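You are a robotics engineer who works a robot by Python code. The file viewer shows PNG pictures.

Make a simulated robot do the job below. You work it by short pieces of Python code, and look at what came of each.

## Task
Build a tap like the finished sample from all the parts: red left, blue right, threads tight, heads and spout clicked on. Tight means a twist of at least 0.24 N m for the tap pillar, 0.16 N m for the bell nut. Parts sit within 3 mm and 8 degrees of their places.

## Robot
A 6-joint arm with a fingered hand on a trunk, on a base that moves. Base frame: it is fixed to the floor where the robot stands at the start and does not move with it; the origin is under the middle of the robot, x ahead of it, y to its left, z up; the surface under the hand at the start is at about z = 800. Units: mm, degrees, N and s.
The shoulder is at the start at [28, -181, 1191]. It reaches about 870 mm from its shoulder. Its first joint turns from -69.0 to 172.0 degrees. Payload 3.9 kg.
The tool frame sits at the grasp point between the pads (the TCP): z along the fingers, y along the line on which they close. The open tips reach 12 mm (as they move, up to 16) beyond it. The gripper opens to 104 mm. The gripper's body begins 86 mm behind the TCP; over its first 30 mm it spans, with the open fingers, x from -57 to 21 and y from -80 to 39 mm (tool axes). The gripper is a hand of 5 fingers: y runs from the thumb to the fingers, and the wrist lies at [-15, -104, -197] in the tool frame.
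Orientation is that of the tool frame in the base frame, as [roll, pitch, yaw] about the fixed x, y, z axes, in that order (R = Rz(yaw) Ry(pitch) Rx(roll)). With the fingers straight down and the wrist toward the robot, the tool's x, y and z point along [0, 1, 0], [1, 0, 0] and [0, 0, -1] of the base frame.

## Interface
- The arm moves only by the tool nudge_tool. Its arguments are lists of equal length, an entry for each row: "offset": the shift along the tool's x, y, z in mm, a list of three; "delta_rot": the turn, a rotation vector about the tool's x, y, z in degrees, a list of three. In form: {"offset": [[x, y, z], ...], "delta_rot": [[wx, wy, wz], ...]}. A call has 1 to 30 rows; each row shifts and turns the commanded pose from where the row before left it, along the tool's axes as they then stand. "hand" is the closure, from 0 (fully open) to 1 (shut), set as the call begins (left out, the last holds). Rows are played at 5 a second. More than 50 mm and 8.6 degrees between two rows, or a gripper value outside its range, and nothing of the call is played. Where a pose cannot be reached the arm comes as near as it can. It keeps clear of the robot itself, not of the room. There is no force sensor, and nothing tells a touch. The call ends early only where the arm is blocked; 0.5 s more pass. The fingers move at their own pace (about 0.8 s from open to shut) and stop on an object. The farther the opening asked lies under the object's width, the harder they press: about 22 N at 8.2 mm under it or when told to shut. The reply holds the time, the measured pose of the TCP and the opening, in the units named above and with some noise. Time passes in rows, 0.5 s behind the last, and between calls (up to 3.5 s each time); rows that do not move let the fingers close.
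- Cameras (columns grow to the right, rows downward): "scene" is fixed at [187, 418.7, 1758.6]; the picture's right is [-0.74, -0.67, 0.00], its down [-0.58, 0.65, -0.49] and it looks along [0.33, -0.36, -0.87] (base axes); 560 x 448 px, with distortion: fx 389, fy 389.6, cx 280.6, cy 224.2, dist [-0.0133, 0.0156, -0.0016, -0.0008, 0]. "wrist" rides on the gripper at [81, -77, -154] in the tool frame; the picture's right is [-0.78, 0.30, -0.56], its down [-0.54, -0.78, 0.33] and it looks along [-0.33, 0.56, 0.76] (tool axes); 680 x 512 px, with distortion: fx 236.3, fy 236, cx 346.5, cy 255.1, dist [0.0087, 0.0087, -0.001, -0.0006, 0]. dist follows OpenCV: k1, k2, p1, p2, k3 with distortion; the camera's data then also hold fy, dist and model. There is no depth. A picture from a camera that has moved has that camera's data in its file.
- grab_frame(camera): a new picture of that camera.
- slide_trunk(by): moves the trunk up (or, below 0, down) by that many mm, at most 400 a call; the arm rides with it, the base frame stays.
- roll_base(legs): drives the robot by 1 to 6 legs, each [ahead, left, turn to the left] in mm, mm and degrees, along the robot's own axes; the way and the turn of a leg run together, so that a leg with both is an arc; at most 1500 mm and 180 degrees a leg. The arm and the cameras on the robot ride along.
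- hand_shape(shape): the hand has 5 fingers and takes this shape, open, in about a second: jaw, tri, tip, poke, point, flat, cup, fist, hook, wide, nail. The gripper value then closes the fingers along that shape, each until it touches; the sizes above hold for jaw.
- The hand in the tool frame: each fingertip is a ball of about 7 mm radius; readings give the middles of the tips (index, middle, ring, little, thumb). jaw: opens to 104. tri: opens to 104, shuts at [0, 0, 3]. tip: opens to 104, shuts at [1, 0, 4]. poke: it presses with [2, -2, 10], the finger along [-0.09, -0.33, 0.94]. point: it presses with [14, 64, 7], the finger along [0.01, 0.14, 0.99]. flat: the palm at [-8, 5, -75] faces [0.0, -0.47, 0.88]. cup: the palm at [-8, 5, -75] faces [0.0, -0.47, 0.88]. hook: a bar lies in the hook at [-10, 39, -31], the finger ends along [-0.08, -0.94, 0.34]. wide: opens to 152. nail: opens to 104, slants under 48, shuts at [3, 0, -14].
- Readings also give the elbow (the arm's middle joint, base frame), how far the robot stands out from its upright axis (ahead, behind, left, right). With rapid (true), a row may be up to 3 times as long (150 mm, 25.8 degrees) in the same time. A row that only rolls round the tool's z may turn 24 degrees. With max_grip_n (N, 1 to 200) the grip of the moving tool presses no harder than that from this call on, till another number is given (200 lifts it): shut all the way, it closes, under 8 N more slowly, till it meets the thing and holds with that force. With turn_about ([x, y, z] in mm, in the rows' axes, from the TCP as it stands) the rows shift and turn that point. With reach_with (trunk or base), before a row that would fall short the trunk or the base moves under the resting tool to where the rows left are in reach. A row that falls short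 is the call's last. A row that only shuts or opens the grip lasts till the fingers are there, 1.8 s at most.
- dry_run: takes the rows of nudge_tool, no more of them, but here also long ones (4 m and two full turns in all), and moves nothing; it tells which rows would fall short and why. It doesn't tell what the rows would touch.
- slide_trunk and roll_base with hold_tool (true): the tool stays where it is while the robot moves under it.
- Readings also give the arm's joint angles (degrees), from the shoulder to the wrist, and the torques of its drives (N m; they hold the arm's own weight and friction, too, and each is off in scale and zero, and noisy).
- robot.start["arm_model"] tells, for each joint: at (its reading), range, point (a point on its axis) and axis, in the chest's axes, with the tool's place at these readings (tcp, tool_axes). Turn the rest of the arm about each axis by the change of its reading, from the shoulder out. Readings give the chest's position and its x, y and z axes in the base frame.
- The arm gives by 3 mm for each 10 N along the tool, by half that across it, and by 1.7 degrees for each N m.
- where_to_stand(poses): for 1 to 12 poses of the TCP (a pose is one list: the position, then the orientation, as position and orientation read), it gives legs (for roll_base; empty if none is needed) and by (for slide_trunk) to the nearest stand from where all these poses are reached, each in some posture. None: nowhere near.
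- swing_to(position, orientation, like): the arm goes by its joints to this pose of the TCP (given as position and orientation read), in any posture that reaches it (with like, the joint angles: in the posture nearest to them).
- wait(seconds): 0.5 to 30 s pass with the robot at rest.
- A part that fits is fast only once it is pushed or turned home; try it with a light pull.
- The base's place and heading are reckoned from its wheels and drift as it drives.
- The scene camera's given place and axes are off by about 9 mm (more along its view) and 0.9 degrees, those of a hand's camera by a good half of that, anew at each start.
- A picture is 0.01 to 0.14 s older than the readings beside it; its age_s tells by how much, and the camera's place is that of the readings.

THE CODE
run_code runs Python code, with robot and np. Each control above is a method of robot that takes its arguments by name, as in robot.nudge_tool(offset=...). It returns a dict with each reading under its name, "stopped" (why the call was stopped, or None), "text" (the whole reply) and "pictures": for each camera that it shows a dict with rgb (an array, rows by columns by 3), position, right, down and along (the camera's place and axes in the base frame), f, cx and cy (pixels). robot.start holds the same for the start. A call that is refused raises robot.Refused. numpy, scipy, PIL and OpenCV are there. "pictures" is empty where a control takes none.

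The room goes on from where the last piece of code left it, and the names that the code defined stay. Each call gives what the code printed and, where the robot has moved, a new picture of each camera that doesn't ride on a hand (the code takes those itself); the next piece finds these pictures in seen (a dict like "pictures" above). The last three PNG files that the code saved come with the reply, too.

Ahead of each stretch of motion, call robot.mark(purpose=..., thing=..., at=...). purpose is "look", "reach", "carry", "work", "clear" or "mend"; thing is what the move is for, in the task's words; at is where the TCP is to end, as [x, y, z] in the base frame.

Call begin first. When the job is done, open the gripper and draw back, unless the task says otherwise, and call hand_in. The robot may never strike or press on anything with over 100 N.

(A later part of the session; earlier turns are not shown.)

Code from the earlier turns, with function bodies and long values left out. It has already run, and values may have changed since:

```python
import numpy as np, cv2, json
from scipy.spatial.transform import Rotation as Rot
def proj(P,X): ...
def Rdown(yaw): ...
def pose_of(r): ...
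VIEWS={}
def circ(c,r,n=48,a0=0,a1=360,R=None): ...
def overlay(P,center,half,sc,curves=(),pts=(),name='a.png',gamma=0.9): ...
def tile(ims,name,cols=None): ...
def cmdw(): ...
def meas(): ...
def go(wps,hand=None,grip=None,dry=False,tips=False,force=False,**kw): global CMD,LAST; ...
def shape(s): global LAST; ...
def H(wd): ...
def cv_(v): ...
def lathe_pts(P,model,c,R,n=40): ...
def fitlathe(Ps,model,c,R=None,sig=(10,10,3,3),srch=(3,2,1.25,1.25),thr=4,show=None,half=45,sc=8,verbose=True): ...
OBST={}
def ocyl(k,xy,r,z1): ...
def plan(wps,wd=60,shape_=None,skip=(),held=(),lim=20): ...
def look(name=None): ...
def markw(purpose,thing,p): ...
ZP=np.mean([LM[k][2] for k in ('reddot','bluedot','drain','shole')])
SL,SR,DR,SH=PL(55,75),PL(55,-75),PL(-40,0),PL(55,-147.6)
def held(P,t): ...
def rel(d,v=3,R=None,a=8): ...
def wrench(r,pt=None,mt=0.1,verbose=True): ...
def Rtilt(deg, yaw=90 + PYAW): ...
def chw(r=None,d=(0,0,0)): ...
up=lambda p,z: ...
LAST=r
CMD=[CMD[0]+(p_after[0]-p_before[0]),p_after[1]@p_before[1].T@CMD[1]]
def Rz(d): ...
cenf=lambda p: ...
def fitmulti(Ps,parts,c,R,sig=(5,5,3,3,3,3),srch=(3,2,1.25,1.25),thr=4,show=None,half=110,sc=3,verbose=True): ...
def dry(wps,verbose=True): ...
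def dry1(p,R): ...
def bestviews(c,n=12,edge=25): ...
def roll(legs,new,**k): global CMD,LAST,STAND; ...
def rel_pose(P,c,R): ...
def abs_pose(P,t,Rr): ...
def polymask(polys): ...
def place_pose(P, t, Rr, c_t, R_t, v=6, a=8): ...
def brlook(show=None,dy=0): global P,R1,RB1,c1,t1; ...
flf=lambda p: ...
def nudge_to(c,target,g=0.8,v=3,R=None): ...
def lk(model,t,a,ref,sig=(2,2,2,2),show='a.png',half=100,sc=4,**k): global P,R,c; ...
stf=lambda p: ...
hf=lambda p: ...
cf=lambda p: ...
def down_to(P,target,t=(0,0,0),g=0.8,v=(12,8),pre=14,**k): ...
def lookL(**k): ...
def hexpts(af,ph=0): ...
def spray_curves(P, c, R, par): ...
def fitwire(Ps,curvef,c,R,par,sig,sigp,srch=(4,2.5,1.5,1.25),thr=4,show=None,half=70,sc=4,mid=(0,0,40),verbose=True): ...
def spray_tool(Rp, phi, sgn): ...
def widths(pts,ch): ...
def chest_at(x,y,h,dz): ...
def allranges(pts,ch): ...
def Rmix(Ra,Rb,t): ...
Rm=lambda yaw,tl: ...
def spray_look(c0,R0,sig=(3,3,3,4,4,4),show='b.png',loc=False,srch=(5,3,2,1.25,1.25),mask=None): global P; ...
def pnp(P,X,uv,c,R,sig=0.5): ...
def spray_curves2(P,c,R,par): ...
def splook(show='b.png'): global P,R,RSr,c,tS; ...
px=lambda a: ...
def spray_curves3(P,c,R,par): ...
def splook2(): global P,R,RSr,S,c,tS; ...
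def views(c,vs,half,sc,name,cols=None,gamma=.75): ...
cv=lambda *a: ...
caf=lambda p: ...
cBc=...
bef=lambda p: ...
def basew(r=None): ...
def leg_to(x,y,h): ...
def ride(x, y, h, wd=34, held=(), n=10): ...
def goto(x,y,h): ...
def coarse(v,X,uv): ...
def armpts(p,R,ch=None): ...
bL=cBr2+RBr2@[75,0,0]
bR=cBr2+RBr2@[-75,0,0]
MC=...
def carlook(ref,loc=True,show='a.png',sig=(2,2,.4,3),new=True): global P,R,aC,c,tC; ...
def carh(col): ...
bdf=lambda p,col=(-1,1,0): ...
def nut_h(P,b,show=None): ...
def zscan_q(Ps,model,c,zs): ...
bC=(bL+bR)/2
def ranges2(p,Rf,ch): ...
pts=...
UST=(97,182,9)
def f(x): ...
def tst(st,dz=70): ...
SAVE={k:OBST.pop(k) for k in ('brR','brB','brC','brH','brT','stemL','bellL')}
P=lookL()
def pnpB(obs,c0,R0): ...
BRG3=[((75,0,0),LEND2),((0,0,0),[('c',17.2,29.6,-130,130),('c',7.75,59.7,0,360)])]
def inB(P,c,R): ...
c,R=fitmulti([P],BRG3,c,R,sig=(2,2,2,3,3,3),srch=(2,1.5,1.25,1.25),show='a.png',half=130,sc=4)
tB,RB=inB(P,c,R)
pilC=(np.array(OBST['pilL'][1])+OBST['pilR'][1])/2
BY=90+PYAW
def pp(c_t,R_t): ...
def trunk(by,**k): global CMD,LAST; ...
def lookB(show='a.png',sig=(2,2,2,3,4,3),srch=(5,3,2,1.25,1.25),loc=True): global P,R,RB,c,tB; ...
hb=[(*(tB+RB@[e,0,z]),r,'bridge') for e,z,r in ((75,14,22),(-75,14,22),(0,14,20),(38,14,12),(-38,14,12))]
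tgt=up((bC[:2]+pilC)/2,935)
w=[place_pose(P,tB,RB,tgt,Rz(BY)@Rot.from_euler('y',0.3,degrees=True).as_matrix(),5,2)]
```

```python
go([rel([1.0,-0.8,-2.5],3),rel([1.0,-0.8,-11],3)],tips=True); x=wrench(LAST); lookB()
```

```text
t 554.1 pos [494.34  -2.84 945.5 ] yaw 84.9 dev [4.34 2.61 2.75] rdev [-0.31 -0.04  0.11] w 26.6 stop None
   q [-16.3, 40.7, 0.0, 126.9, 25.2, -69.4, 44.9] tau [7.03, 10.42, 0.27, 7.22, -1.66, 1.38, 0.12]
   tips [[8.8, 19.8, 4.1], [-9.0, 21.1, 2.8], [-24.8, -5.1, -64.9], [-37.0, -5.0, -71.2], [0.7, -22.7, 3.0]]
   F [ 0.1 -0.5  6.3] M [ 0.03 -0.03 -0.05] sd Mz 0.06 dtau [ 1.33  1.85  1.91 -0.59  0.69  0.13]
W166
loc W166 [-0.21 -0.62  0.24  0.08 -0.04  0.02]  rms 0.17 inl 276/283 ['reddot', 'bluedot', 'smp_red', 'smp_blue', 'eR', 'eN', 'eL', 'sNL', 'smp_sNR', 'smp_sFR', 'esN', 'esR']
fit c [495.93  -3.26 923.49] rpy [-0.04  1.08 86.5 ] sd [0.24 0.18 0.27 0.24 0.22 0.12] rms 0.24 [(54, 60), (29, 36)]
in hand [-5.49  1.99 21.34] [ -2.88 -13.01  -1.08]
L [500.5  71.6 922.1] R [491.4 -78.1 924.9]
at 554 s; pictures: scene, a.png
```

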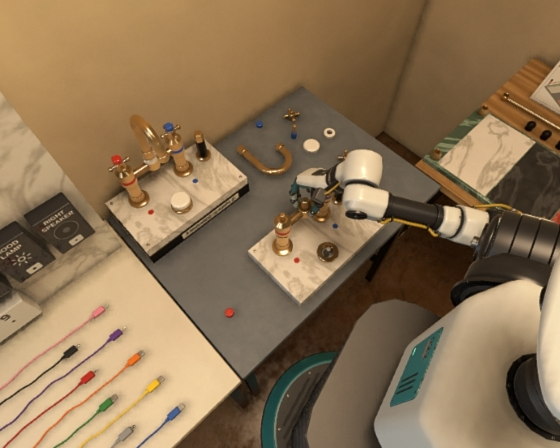

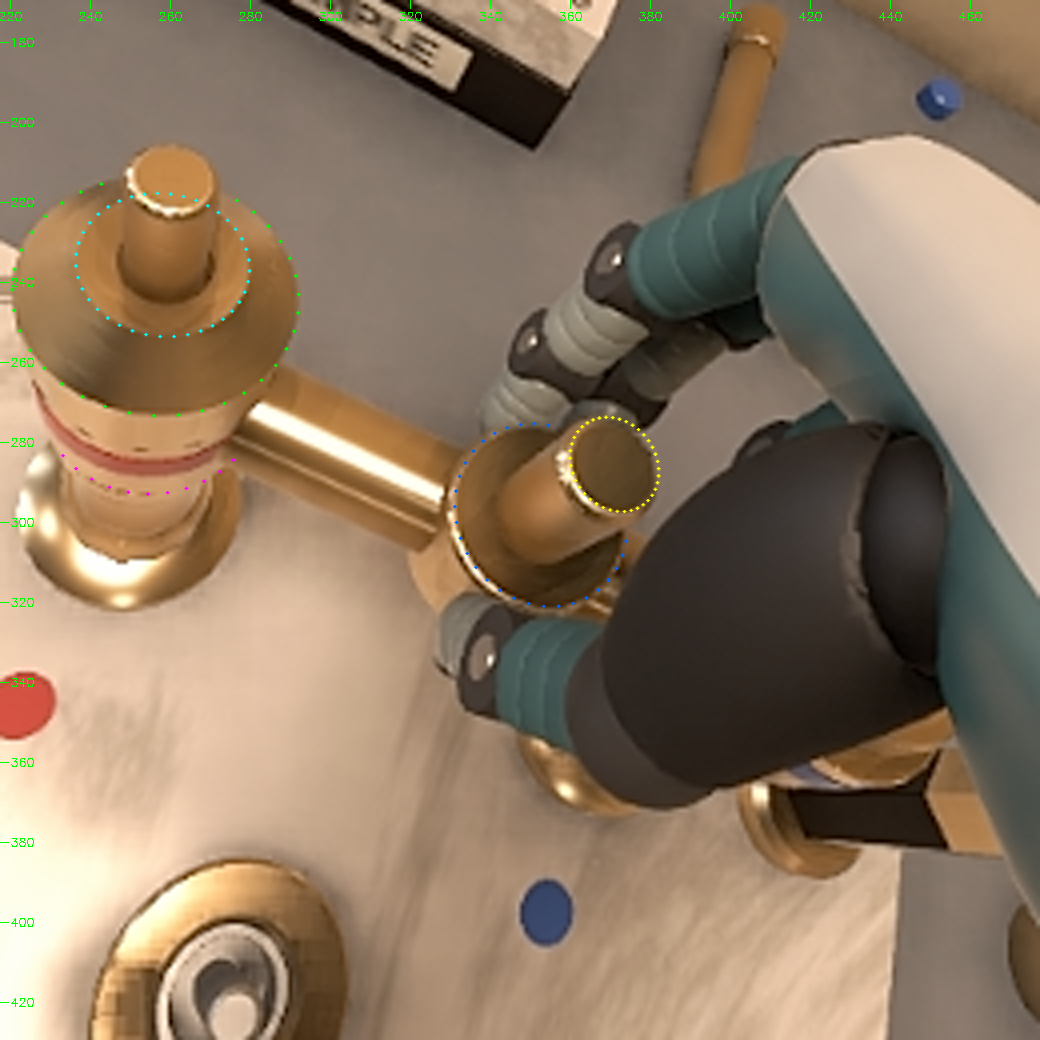

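```python
go([rel([-0.5,0.6,-6],3),rel([-0.5,0.6,-26],3.4)],tips=True); x=wrench(LAST); lookB()
```

```text
t 556.4 pos [496.35  -1.46 931.  ] yaw 85.2 dev [ 6.85  3.39 14.25] rdev [ 0.11 -0.96  0.21] w 29.4 stop None
   q [-15.8, 37.4, 0.0, 124.3, 23.7, -67.3, 42.0] tau [-0.02, 5.76, 0.27, -0.29, 0.11, -0.8, -0.21]
   tips [[9.6, 18.2, 2.9], [-8.9, 20.1, 1.3], [-24.8, -5.1, -64.9], [-37.0, -5.0, -71.2], [1.2, -23.1, 2.2]]
   F [  2.3   0.6 -17.8] M [-0.   -0.01 -0.04] sd Mz 0.07 dtau [-5.79 -2.47 -5.85  1.15 -1.52 -0.2 ]
W167
loc W167 [-0.28 -0.09  0.83  0.08 -0.07 -0.07]  rms 0.21 inl 278/289 ['reddot', 'bluedot', 'smp_red', 'smp_blue', 'eR', 'eN', 'eL', 'sFL', 'sNL', 'smp_sNR', 'smp_sFR', 'esN', 'esR']
fit c [495.62  -1.39 912.59] rpy [ 0.23 -0.15 86.26] sd [0.19 0.13 0.2  0.17 0.17 0.12] rms 0.16 [(62, 62), (26, 35)]
in hand [-5.42 -0.33 18.38] [ -1.65 -12.2   -0.81]
L [500.5  73.4 912.8] R [490.7 -76.2 912.4]
at 556 s; pictures: scene, a.png
```

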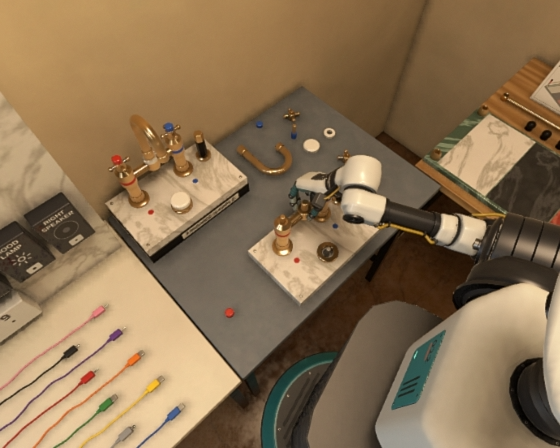

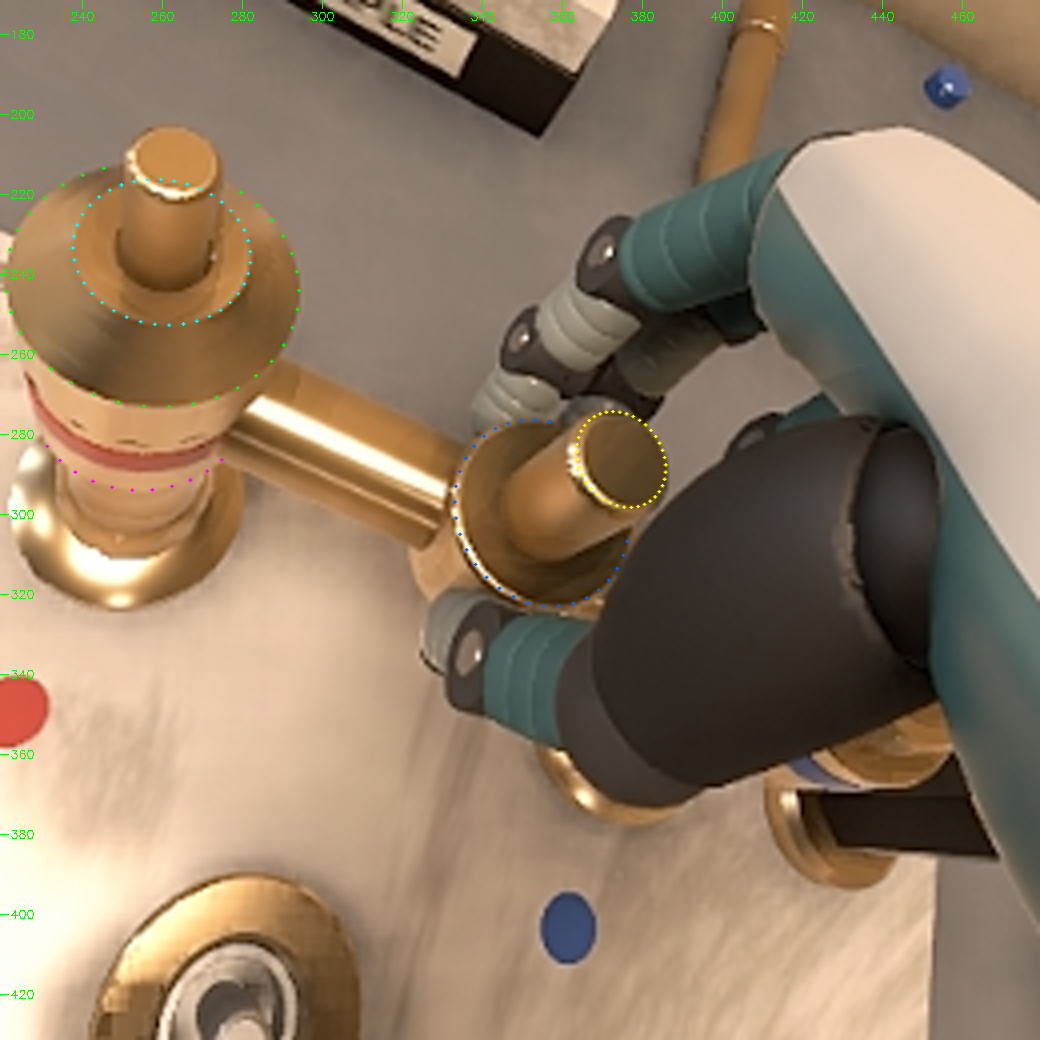

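```python
markw('clear','bridge',up(pilC,1010))
go([rel([2,0.5,11],4)]); 
go([(None,3)],hand=H(60),tips=True)
P=lookL(); P['mask']=None
c,R=fitmulti([P],BRG3,up(bC,912.8),Rz(BY),sig=(2,2,1,.3,.3,1),srch=(3,2,1.25,1.25),verbose=True)
bLn=c+R@[75,0,0]
STEM=[('c',5.6,0,100,260),('s',5.9,-15,-1,(1,-1))]
ims=[]
for v,b in (('W157',bL+[.64,.71,0]),('W156',bL+[-.77,.78,0]),('W168',bLn)):
    Q=cv_(v); Q['mask']=None
    cs,_=fitlathe([Q],STEM,up(b,ZP+157),sig=(.3,.3,4,.1),srch=(4,3,2,1.25)); print(v,'stem top',cs[2]-ZP)
    ims.append(overlay(Q,cs,35,8,[cs+X for X,_,_,_ in lathe_pts(Q,STEM,cs,np.eye(3))],name=None))
tile(ims,'a.png',3)
```

```text
t 557.3 pos [495.95  -1.55 932.4 ] yaw 84.8 dev [4.45 2.8  4.65] rdev [ 0.07 -0.27 -0.04] w 28.6 stop None
   q [-15.7, 37.9, 0.0, 124.7, 24.2, -68.3, 42.7] tau [6.41, 9.07, 0.32, 5.48, -1.66, 0.78, -0.02]
t 559.0 pos [496.75  -1.46 930.  ] yaw 84.8 dev [5.25 2.89 2.25] rdev [-0.22 -0.15 -0.02] w 57.5 stop None
   q [-15.3, 37.0, 0.0, 124.5, 23.6, -69.0, 41.9] tau [5.1, 9.04, 0.31, 5.57, -1.05, 0.71, -0.05]
   tips [[8.6, 35.4, 3.7], [-8.2, 35.8, 3.7], [-24.8, -6.9, -55.9], [-37.4, -8.5, -62.0], [0.0, -36.3, 2.4]]
W168
loc W168 [-0.52 -1.18 -0.5   0.04 -0.12  0.01]  rms 0.24 inl 292/304 ['reddot', 'bluedot', 'smp_red', 'smp_blue', 'eR', 'eN', 'eL', 'sFL', 'sNL', 'smp_sNR', 'smp_sFR', 'smp_sNL', 'esN', 'esR']
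fit c [495.84  -2.11 912.57] rpy [ 0.08 -0.06 85.95] sd [0.16 0.11 0.18 0.16 0.16 0.1 ] rms 0.17 [(59, 60), (28, 36)]
fit c [500.42  73.34 990.48] tilt [0.   0.01] sd [0.09 0.29 0.32 0.1  0.1 ] rms 0.11 inl 23/25
W157 stem top 159.6979551275706
fit c [498.8   73.23 990.1 ] tilt [-0.    0.01] sd [0.12 0.29 0.32 0.1  0.1 ] rms 0.11 inl 23/24
W156 stem top 159.31470984376995
fit c [501.14  72.66 990.19] tilt [-0.01 -0.  ] sd [0.27 0.11 0.45 0.1  0.1 ] rms 0.33 inl 18/23
W168 stem top 159.4040558483565
at 559 s; pictures: scene, a.png
```

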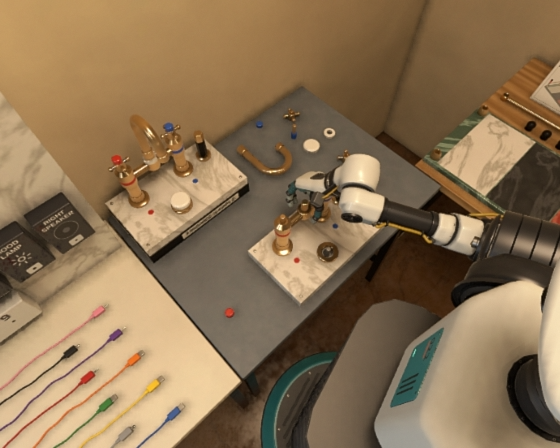

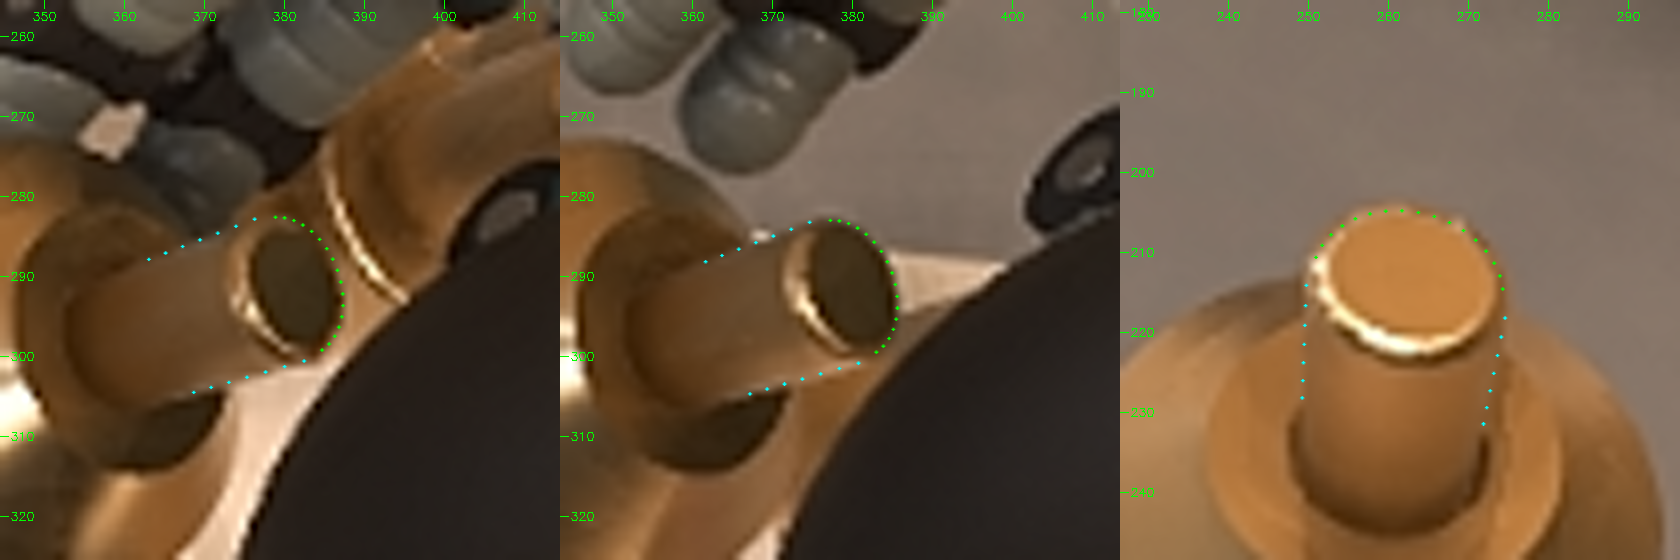

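```python
ims=[]
for n in range(132,153):
    v='W%d'%n; Q=cv_(v); u=proj(Q,up(bL,ZP+150)); d=np.linalg.norm(Q['position']-up(bL,ZP+150))
    print(v,Q['tw'][0].round(),u.round(),round(d))
for v in ('W137','W138','W139','W140','W141','W142','W145','W149'):
    Q=cv_(v); ims.append(overlay(Q,up(bL,ZP+140),50,4,[circ(up(bL,ZP+155.5),5.6,30),circ(up(bL,ZP+159.5),5.6,30),circ(up(bL,ZP+122),8.8,30)],name=None))
tile(ims,'a.png',4)
```

```text
W132 [ 858. -160.  896.] [ 356. -873.] 369
W133 [ 525.  -92. 1033.] [117. 395.] 254
W134 [ 498.   71. 1003.] [342. 309.] 205
W135 [499.  71. 979.] [347. 298.] 182
W136 [498.  71. 977.] [347. 296.] 181
W137 [ 495.   65. 1019.] [327. 310.] 218
W138 [ 392. -285.  852.] [754. 230.] 267
W139 [ 391. -289.  817.] [646. 251.] 271
W140 [ 393. -274.  864.] [815. 222.] 257
W141 [ 502.   74. 1004.] [332. 307.] 202
W142 [502.  73. 989.] [341. 303.] 190
W143 [500.  73. 959.] [367. 294.] 167
W144 [499.  72. 958.] [366. 295.] 166
W145 [501.  73. 958.] [367. 294.] 166
W146 [500.  73. 959.] [366. 295.] 167
W147 [501.  72. 958.] [367. 293.] 166
W148 [501.  72. 957.] [369. 295.] 166
W149 [501.  71. 957.] [368. 291.] 166
W150 [501.  72. 955.] [369. 292.] 164
W151 [501.  72. 954.] [370. 292.] 163
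W152 [500.  71. 954.] [371. 291.] 164
at 559 s; pictures: a.png
```

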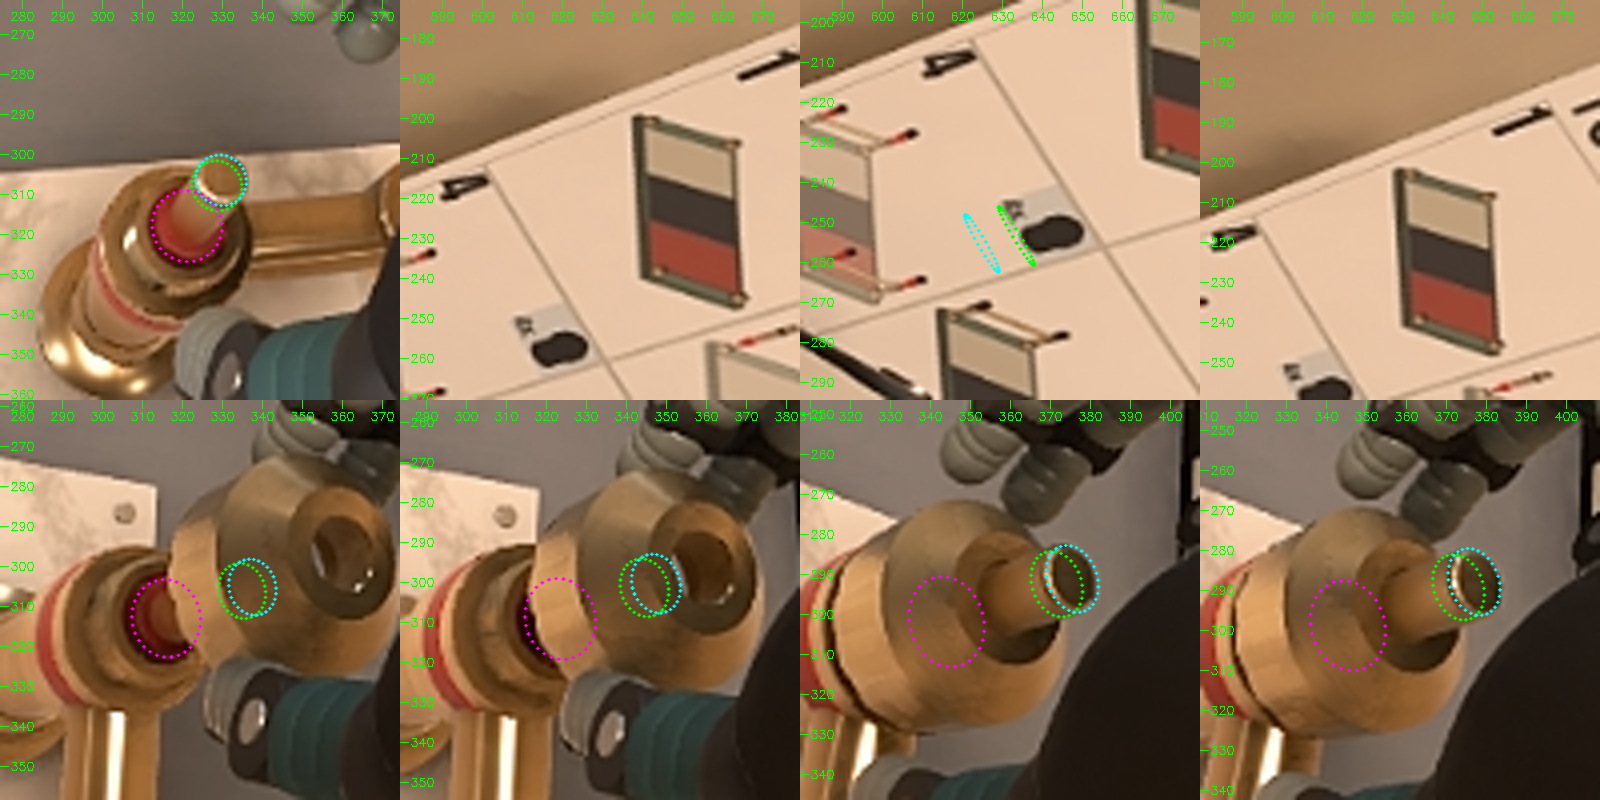

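```python
OBST.update(SAVE); ocyl('stemL',bL,6,ZP+160)
ch=chw()
print(allranges({'L951':up(bL,951),'L1005':up(bL,1005),'L1030':up(bL,1030),'C1005':up(bC,1005)},ch))
pc,Rc=cmdw(); pm,Rm=meas()
xyL=bL[:2]-[3,2.5]
w=[rel(-Rm[:,2]*0+np.array([0,-8,45]),15),((497,-5,1003),Rmix(Rc,Rdown(105),.5),18,8),((*xyL,1008),128,20,8.5),((*xyL,975),130,14,8)]
Q=plan(w,wd=58,shape_='tri',lim=20); dry(w); print(Q.round(0))
```

```text
L951 90..190, L1005 90..190, L1030 80..190, C1005 20..200
model q min [-21.  29. 125.  26. -88.  -7.] max [  0.  57. 133.  40. -64.  56.] bad []
clear brB/curl 1@0, bellL/tip 5@12, brH/tip 8@0, brH/fing 13@0, brT/curl 13@0, brT/tip 14@0, stemL/tip 15@8, brR/tip 15@12, brC/tip 17@2, bellL/fing 18@12, brC/fing 19@0, brH/thumb 19@0, brT/fing 19@0
13 rows
13 every row is in reach
[[-17.  42. 125.  26. -67.  46.]
 [-18.  46. 127.  28. -66.  48.]
 [-19.  50. 128.  29. -65.  52.]
 [-21.  55. 129.  30. -64.  56.]
 [-19.  56. 131.  32. -66.  51.]
 [-17.  57. 132.  34. -68.  46.]
 [-12.  49. 133.  36. -73.  33.]
 [ -8.  43. 133.  38. -77.  21.]
 [ -4.  37. 132.  39. -82.   9.]
 [  0.  32. 132.  40. -88.  -1.]
 [ -1.  31. 131.  40. -86.  -3.]
 [ -2.  30. 129.  39. -85.  -5.]
 [ -2.  29. 128.  39. -84.  -7.]]
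at 559 s; pictures: scene
```

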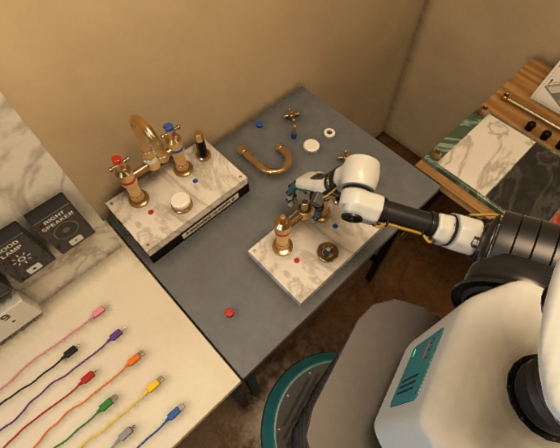

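```python
markw('mend','bell nut',up(bL,951))
w=[rel([0,0,45],15),((494,0,1003),Rmix(Rc,Rdown(105),.5),18,8),((*xyL,1008),128,20,8.5),((*xyL,975),130,14,8)]
go(w,tips=True); P=lookL(); h=nut_h(P,bLn,show='a.png'); print(P['tw'][0]-bLn)
```

```text
t 562.4 pos [503.49  73.47 977.3 ] yaw 129.9 dev [6.42 3.4  2.3 ] rdev [-0.24 -0.33 -0.07] w 57.5 stop None
   q [-0.8, 26.5, 0.0, 128.2, 37.0, -86.0, -8.0] tau [7.32, 6.71, 0.34, 5.88, -0.49, 0.85, 0.01]
   tips [[8.6, 35.4, 3.7], [-8.2, 35.8, 3.7], [-24.7, -7.0, -54.8], [-37.4, -8.5, -62.0], [0.0, -36.3, 2.4]]
W169
loc W169 [ 0.91 -0.64 -0.06  0.06  0.05  0.04]  rms 0.24 inl 173/182 ['reddot', 'bluedot', 'smp_red', 'eN', 'eL', 'sFL', 'sNL', 'smp_sNL', 'esN']
nut bottom 110.48 [-0.46  0.14 -0.  ] [-0.01 -0.04]
[ 2.9   1.3  64.39]
at 562 s; pictures: scene, a.png
```

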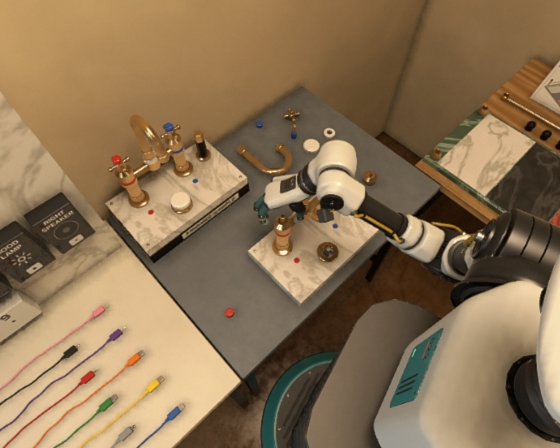

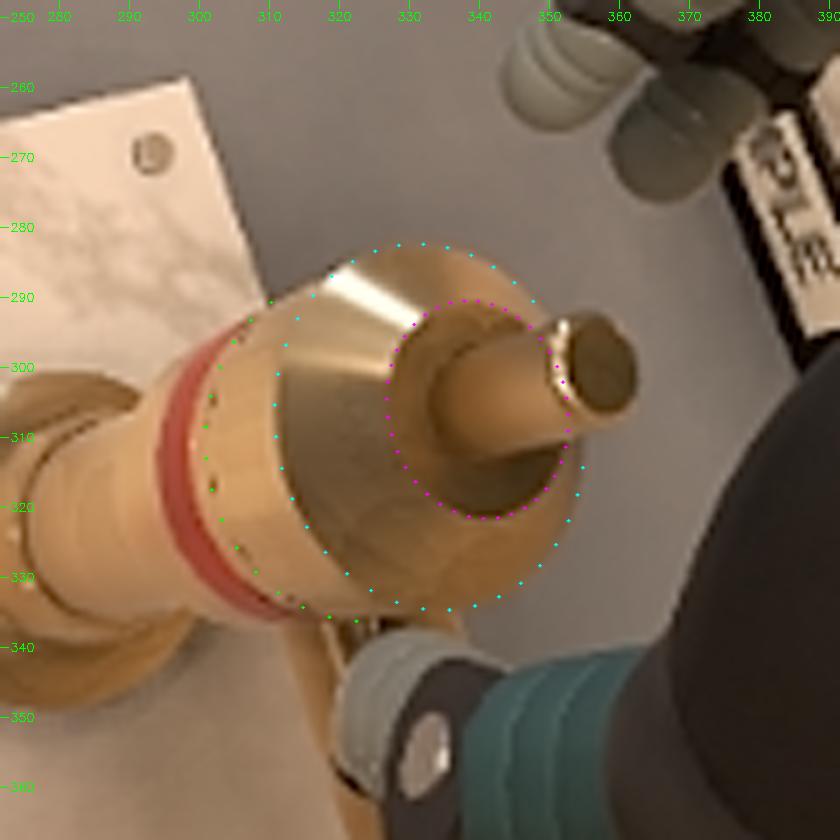

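```python
pc,_=cmdw(); xy=pc[:2]+0.85*(bLn[:2]-[.4,0]-P['tw'][0][:2]); z=pc[2]+(953.2-P['tw'][0][2])
go([((*xy,z),130,10,8)]); go([(None,2)],hand=1,tips=True); x0=wrench(LAST,(*bL[:2],953))
go([((*xy,z),a,30,9) for a in (122,114,106)],tips=True); x=wrench(LAST,(*bL[:2],953))
```

```text
t 563.4 pos [499.98  72.01 953.3 ] yaw 129.7 dev [5.71 3.05 2.14] rdev [-0.24 -0.33 -0.27] w 57.5 stop None
   q [-3.2, 25.2, 0.0, 126.1, 35.7, -82.6, -10.4] tau [7.38, 5.76, 0.26, 5.68, -0.69, 0.78, -0.08]
t 565.6 pos [500.38  72.31 953.2 ] yaw 129.9 dev [6.11 3.34 2.04] rdev [-0.31 -0.26 -0.07] w 31.4 stop None
   q [-3.2, 25.2, 0.0, 126.1, 35.7, -82.6, -10.5] tau [6.65, 6.3, 0.27, 5.95, -0.52, 0.68, 0.0]
   tips [[9.3, 22.2, 4.6], [-7.9, 22.9, 3.5], [-24.8, -6.2, -62.1], [-37.2, -6.3, -68.4], [0.4, -26.6, 2.9]]
   F [-1.1 -0.2  0.3] M [ 0.02 -0.05  0.  ] sd Mz 0.06 dtau [-1.2   0.53  0.17  0.06 -0.09  0.  ]
t 566.7 pos [498.42  75.93 953.7 ] yaw 106.5 dev [4.15 6.96 2.54] rdev [ 0.18 -0.26  0.53] w 29.1 stop None
   q [-3.7, 11.1, 0.0, 127.6, 11.4, -85.7, 2.8] tau [7.04, 7.44, 0.26, 6.04, -3.1, 0.54, 0.02]
   tips [[9.8, 19.5, 3.8], [-6.1, 23.7, 4.3], [-24.9, -4.8, -64.8], [-36.9, -5.5, -69.2], [-5.7, -23.2, 2.0]]
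   F [ 0.8 -9.5  1.8] M [ 0.04 -0.03 -0.42] sd Mz 0.06 dtau [-0.49  4.26 -0.1  -2.39 -0.25  0.02]
at 567 s; pictures: scene
```

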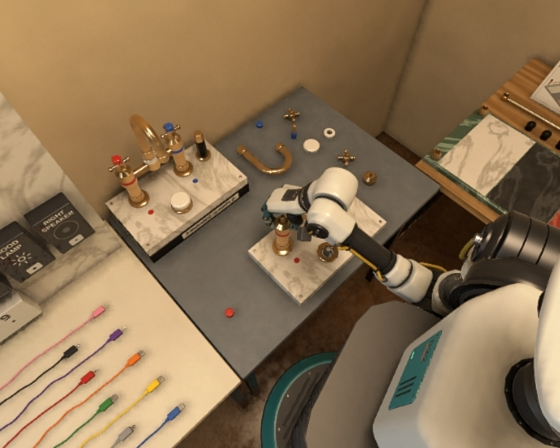

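```python
markw('clear','bell nut',(*xy,1010))
w=[(None,3),((*xy,z+8),110,8,8),((*xy,1008),110,16,8),((560,40,1025),Rtilt(10,85),22,8),((620,-20,1025),Rtilt(22,55),25,8)]
Q=plan(w,wd=62,shape_='tri',lim=20); dry(w); print(Q[::2].round(0))
```

```text
model q min [ -5.  14. 113.  12. -93.   4.] max [ 10.  29. 134.  22. -82.  62.] bad []
clear bellL/tip 4@0, brR/tip 5@3, bellL/fing 6@2, bellL/curl 10@0, brR/fing 11@0, stemL/curl 15@0, stemL/fing 16@0, pilL/tip 16@2, brT/tip 17@2, stemL/tip 19@0
17 rows
17 every row is in reach
[[ -5.  14. 128.  13. -84.   5.]
 [ -5.  14. 128.  13. -84.   5.]
 [ -4.  18. 130.  19. -87.   5.]
 [ -2.  20. 133.  21. -91.   7.]
 [  1.  23. 132.  21. -92.  15.]
 [  5.  24. 126.  20. -91.  27.]
 [  8.  27. 122.  18. -89.  39.]
 [  8.  29. 118.  16. -85.  51.]
 [ 10.  29. 113.  12. -82.  62.]]
at 567 s; pictures: scene
```

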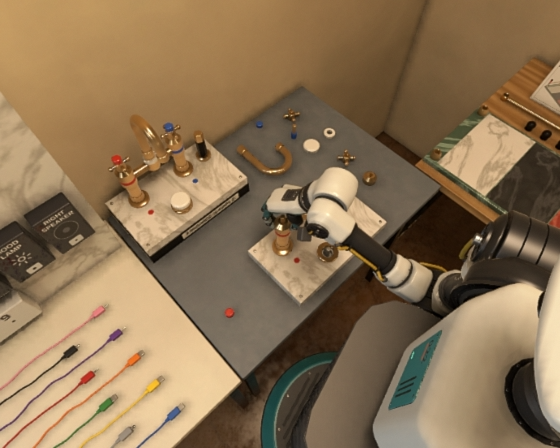

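```python
go(w,hand=H(64),tips=True); ride(*UST,wd=64)
```

```text
t 571.6 pos [ 623.81  -16.52 1029.  ] yaw 55.0 dev [3.81 3.48 4.  ] rdev [-0.08 -0.29 -0.08] w 64.9 stop None
   q [11.5, 26.8, 0.0, 113.1, 9.9, -84.2, 61.1] tau [10.2, 7.73, 0.23, 5.76, -1.13, 0.78, -0.1]
   tips [[9.2, 39.0, 4.4], [-9.0, 39.5, 4.4], [-25.4, -7.2, -56.0], [-35.2, -8.5, -61.8], [-0.2, -40.1, 2.6]]
ride end [ 651. -102. 1029.] yaw 52 {'leg': 32} [28.8, -65.4, -2.73]
at 572 s; pictures: scene
```

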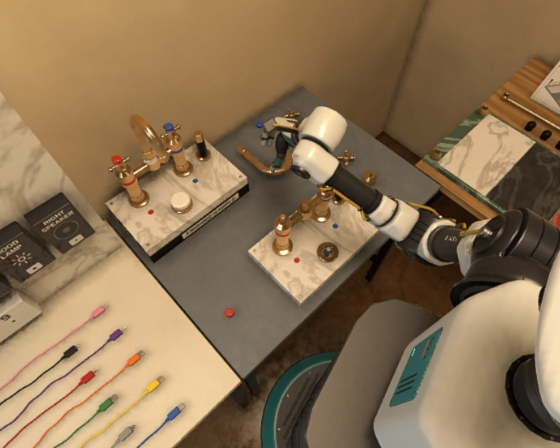

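```python
markw('reach','blue cartridge',(751.5,-256.4,845))
UST=(100,180,9)
goto(*UST); P=lookL(stand=True,srch=(12,8,5,3,2,1.25),show='a.png'); print(basew())
ch=chw(); print('cartT',ranges2((751.5,-256.4,845),lambda y:Rtilt(25,y),ch),'RT975',ranges2(up(bR,975),lambda y:Rtilt(25,y),ch),'RT1005',ranges2(up(bR,1005),lambda y:Rtilt(25,y),ch), allranges(pts,ch))
```

```text
573.4 [102.8, 184.9, 9.3] None [ 655.71 -107.24 1028.7 ] [ 651.75 -110.54 1024.69]
W170
loc W170 [-0.02  0.05  0.08  0.03  0.01 -0.  ] [ -9.43 -12.4   -0.67] rms 0.24 inl 136/142 ['smp_blue', 'eF', 'eR', 'sFR', 'smp_sNR', 'smp_sFR', 'esN', 'esR']
(np.float64(95.56605593358317), np.float64(177.15400511547568), np.float64(8.626937589305633))
cartT 0..60 RT975 30..60|120..170 RT1005 30..50|130..170 bell1 -50..230, R950 50..200, R1000 50..100|160..200, R1030 50..70|170..200, L990 140..170, L1040 120..120|150..160, C950 100..190, C990 90..190, plug 10..110, DR 120..210, ring 30..90, h1 -50..150, h2 -, bcap -, sp 80..90
at 573 s; pictures: scene, a.png
```

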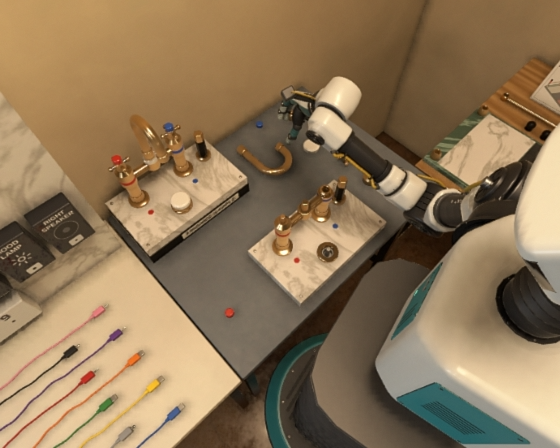

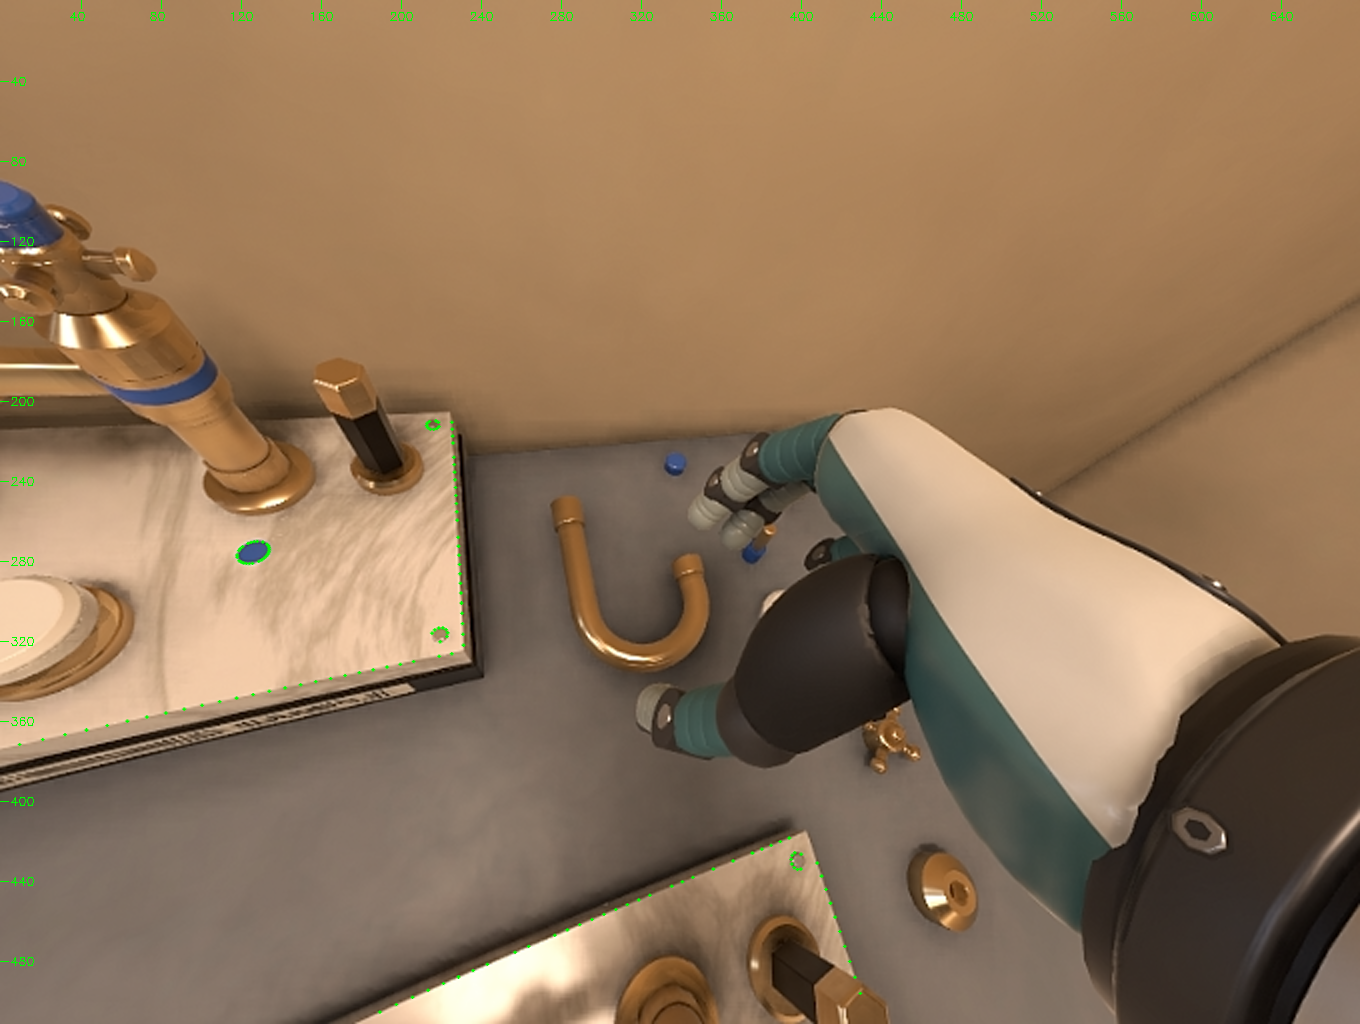

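```python
Rc_=Rtilt(25,42); pk=np.array([751.5,-256.4,801+45.])-Rc_@[0,0,3]; dev=np.array([3.5,2.5,3])
w=[(pk-dev+[-25,20,80],Rc_,28,8),(pk-dev+[-6,-5,36],Rc_,20,8),(pk-dev,Rc_,10,8)]
Q=plan(w,wd=32,shape_='tip',lim=30); dry(w); print(Q[-1].round())
print(armpts(pk,Rc_).round())
```

```text
model q min [ 10.  27.  46.  12. -79.  52.] max [ 29.  33. 109.  15. -36.  64.] bad []
clear bluestem/tip 7@13, bluestem/fing 10@13, bluestem/thumb 12@13, head2/tip 18@13, bluestem/curl 21@13, head2/fing 27@13
14 rows
14 every row is in reach
[ 29.  27.  46.  14. -36.  52.]
[[ 126.   68. 1335.]
 [ 137.   -1. 1335.]
 [ 331. -122. 1094.]
 [ 418. -149. 1049.]
 [ 609. -245. 1021.]
 [ 644. -257.  981.]]
at 573 s; pictures: scene
```

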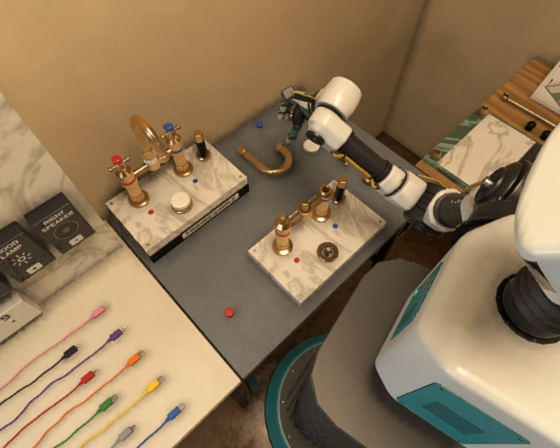

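```python
shape('tip'); go(w[:2],hand=H(32),tips=True)
P=lookL(); CARH=carh((-1,0,1)) 
CARB=[('c',8.8,0,-100,100,(1,0,-1)),('s',8.8,2,20,(1,-1),(1,0,-1)),('s',5.9,28,54,(1,-1)),('c',5.6,58.5,100,260)]
P['mask']=None
c,R=fitlathe([P],CARB[:3],cBc,sig=(3,3,.3,.2),srch=(5,3,2,1.25))
overlay(P,c+[0,0,25],45,9,[c+X for X,_,_,_ in lathe_pts(P,CARB,c,R)]+[circ(c+[0,0,54.8],5.6,30)],name='a.png',gamma=.7); print(P['tw'][0])
```

```text
tip 90.9 [[1.2, 57.9, 2.7], [-9.0, -2.7, -44.8], [-25.4, -7.2, -56.0], [-35.2, -8.5, -61.8], [0.1, -59.3, 0.9]] None
t 577.6 pos [ 744.44 -263.3   888.6 ] yaw 41.9 dev [3.38 1.45 6.88] rdev [-0.2  -0.05 -0.16] w 28.7 stop None
   q [24.9, 30.0, 0.0, 59.6, 13.9, -45.7, 56.3] tau [14.08, 11.09, 0.25, 5.83, -0.94, 0.79, -0.1]
   tips [[-0.3, 22.9, 4.9], [-8.9, -3.7, -46.8], [-25.4, -7.2, -56.0], [-35.2, -8.5, -61.8], [0.4, -23.7, 3.0]]
W171
numpy/_core/fromnumeric.py:3860: RuntimeWarning: Mean of empty slice.
  return _methods._mean(a, axis=axis, dtype=dtype,
numpy/_core/_methods.py:144: RuntimeWarning: invalid value encountered in scalar divide
  ret = ret.dtype.type(ret / rcount)
loc W171 [0. 0. 0. 0. 0. 0.]  rms nan inl 0/0 []
fit c [ 750.95 -257.73  801.61] tilt [0. 0.] sd [0.19 0.17 0.3  0.19 0.18] rms 0.20 inl 28/29
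[ 744.8  -263.48  888.05]
at 578 s; pictures: scene, a.png
```

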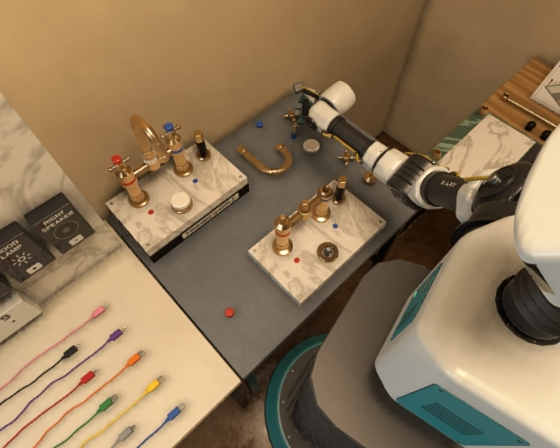

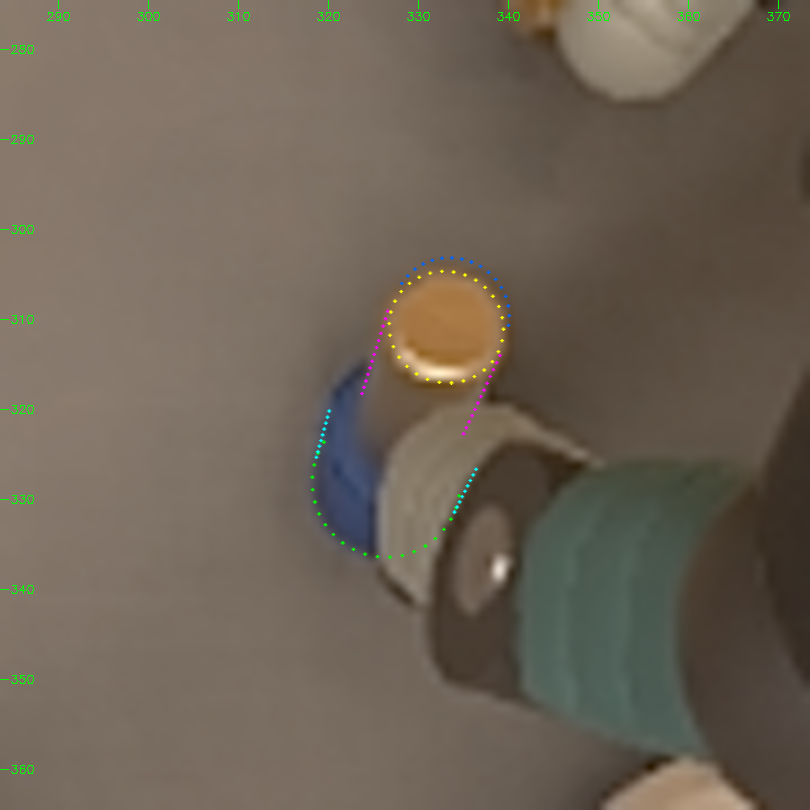

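```python
cB_=c.copy()
L_=[]
for v in VIEWS:
    if v[0]!='W': continue
    Q=cv_(v); X=np.array(cBc)+[0,0,28]; d=X-Q['position']; u=proj(Q,X)
    if d@Q['along']>0.5*np.linalg.norm(d) and 20<u[0]<660 and 20<u[1]<490 and (Q.get('mask') is None or Q['mask'][int(u[1]),int(u[0])]==0):
        L_.append((np.linalg.norm(proj(Q,X+[0,0,27])-proj(Q,X-[0,0,27])),v))
L_.sort(reverse=True); print([(round(a),v) for a,v in L_[:10]])
ims=[overlay(cv_(v),np.array(cBc)+[0,0,28],36,6,[circ(cBc,8.8,24),circ(np.array(cBc)+[0,0,21.5],8.8,24),circ(np.array(cBc)+[0,0,54.8],5.6,20)],name=None,gamma=.7) for a,v in L_[:4]]
for v in ('W134','W135','W136','W137'):
    ims.append(overlay(cv_(v),up(bL,ZP+135),36,6,[circ(up(bL,ZP+121.5),9.6,30),circ(up(bL,ZP+155.5),5.6,20)],name=None,gamma=.7))
tile(ims,'a.png',4)
```

```text
[(47, 'W45'), (47, 'W44'), (47, 'W46'), (46, 'W51'), (46, 'W47'), (46, 'W52'), (45, 'W161'), (43, 'W53'), (42, 'W22'), (42, 'W21')]
at 578 s; pictures: a.png
```

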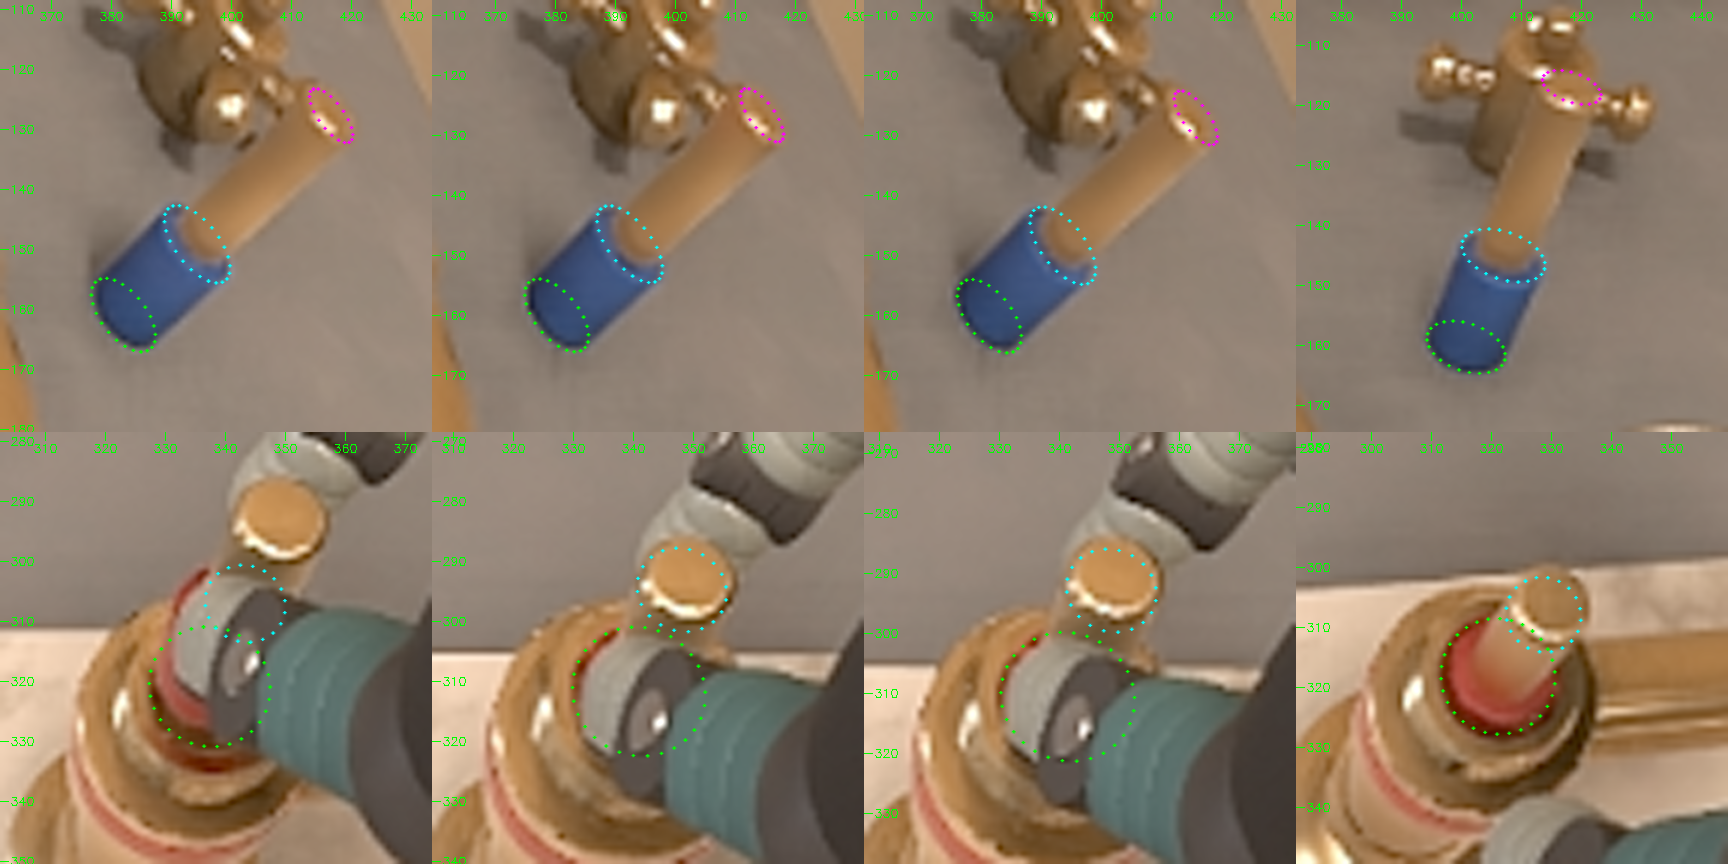

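```python
tp=np.array([0,0,3.8]); tgt=up(cB_,801+45)
down_to(P,tgt,tp,g=0.9,v=(12,8),tips=True)
P=look(); P['mask']=MC
c,R=fitlathe([P],[('c',8.8,0,-100,100,(1,0,-1)),('s',8.8,2,20,(1,-1),(1,0,-1)),('c',5.8,54.4,0,360)],cB_,sig=(2,2,.3,.2),srch=(3,2,1.25),show='a.png',half=45,sc=9)
print('pinch point vs stem',held(P,tp)-c, P['tw'][1].T@(up(c,held(P,tp)[2])-held(P,tp)))
```

```text
t 579.0 pos [ 749.89 -258.86  848.8 ] yaw 41.9 dev [4.37 1.66 5.69] rdev [-0.13 -0.12 -0.16] w 28.7 stop None
   q [28.4, 27.1, 0.0, 48.4, 12.2, -37.7, 54.1] tau [13.66, 9.41, 0.3, 6.27, -1.08, 0.71, -0.01]
   tips [[-0.3, 22.9, 4.9], [-8.9, -3.7, -46.8], [-25.4, -7.2, -56.0], [-35.2, -8.5, -61.8], [0.4, -23.7, 3.0]]
W172
fit c [ 750.54 -256.53  801.56] tilt [-0.04  0.02] sd [0.2  0.21 0.3  0.18 0.18] rms 0.23 inl 25/28
pinch point vs stem [-0.01 -0.72 44.46] [ 0.44 -0.53  0.2 ]
at 579 s; pictures: scene, a.png
```

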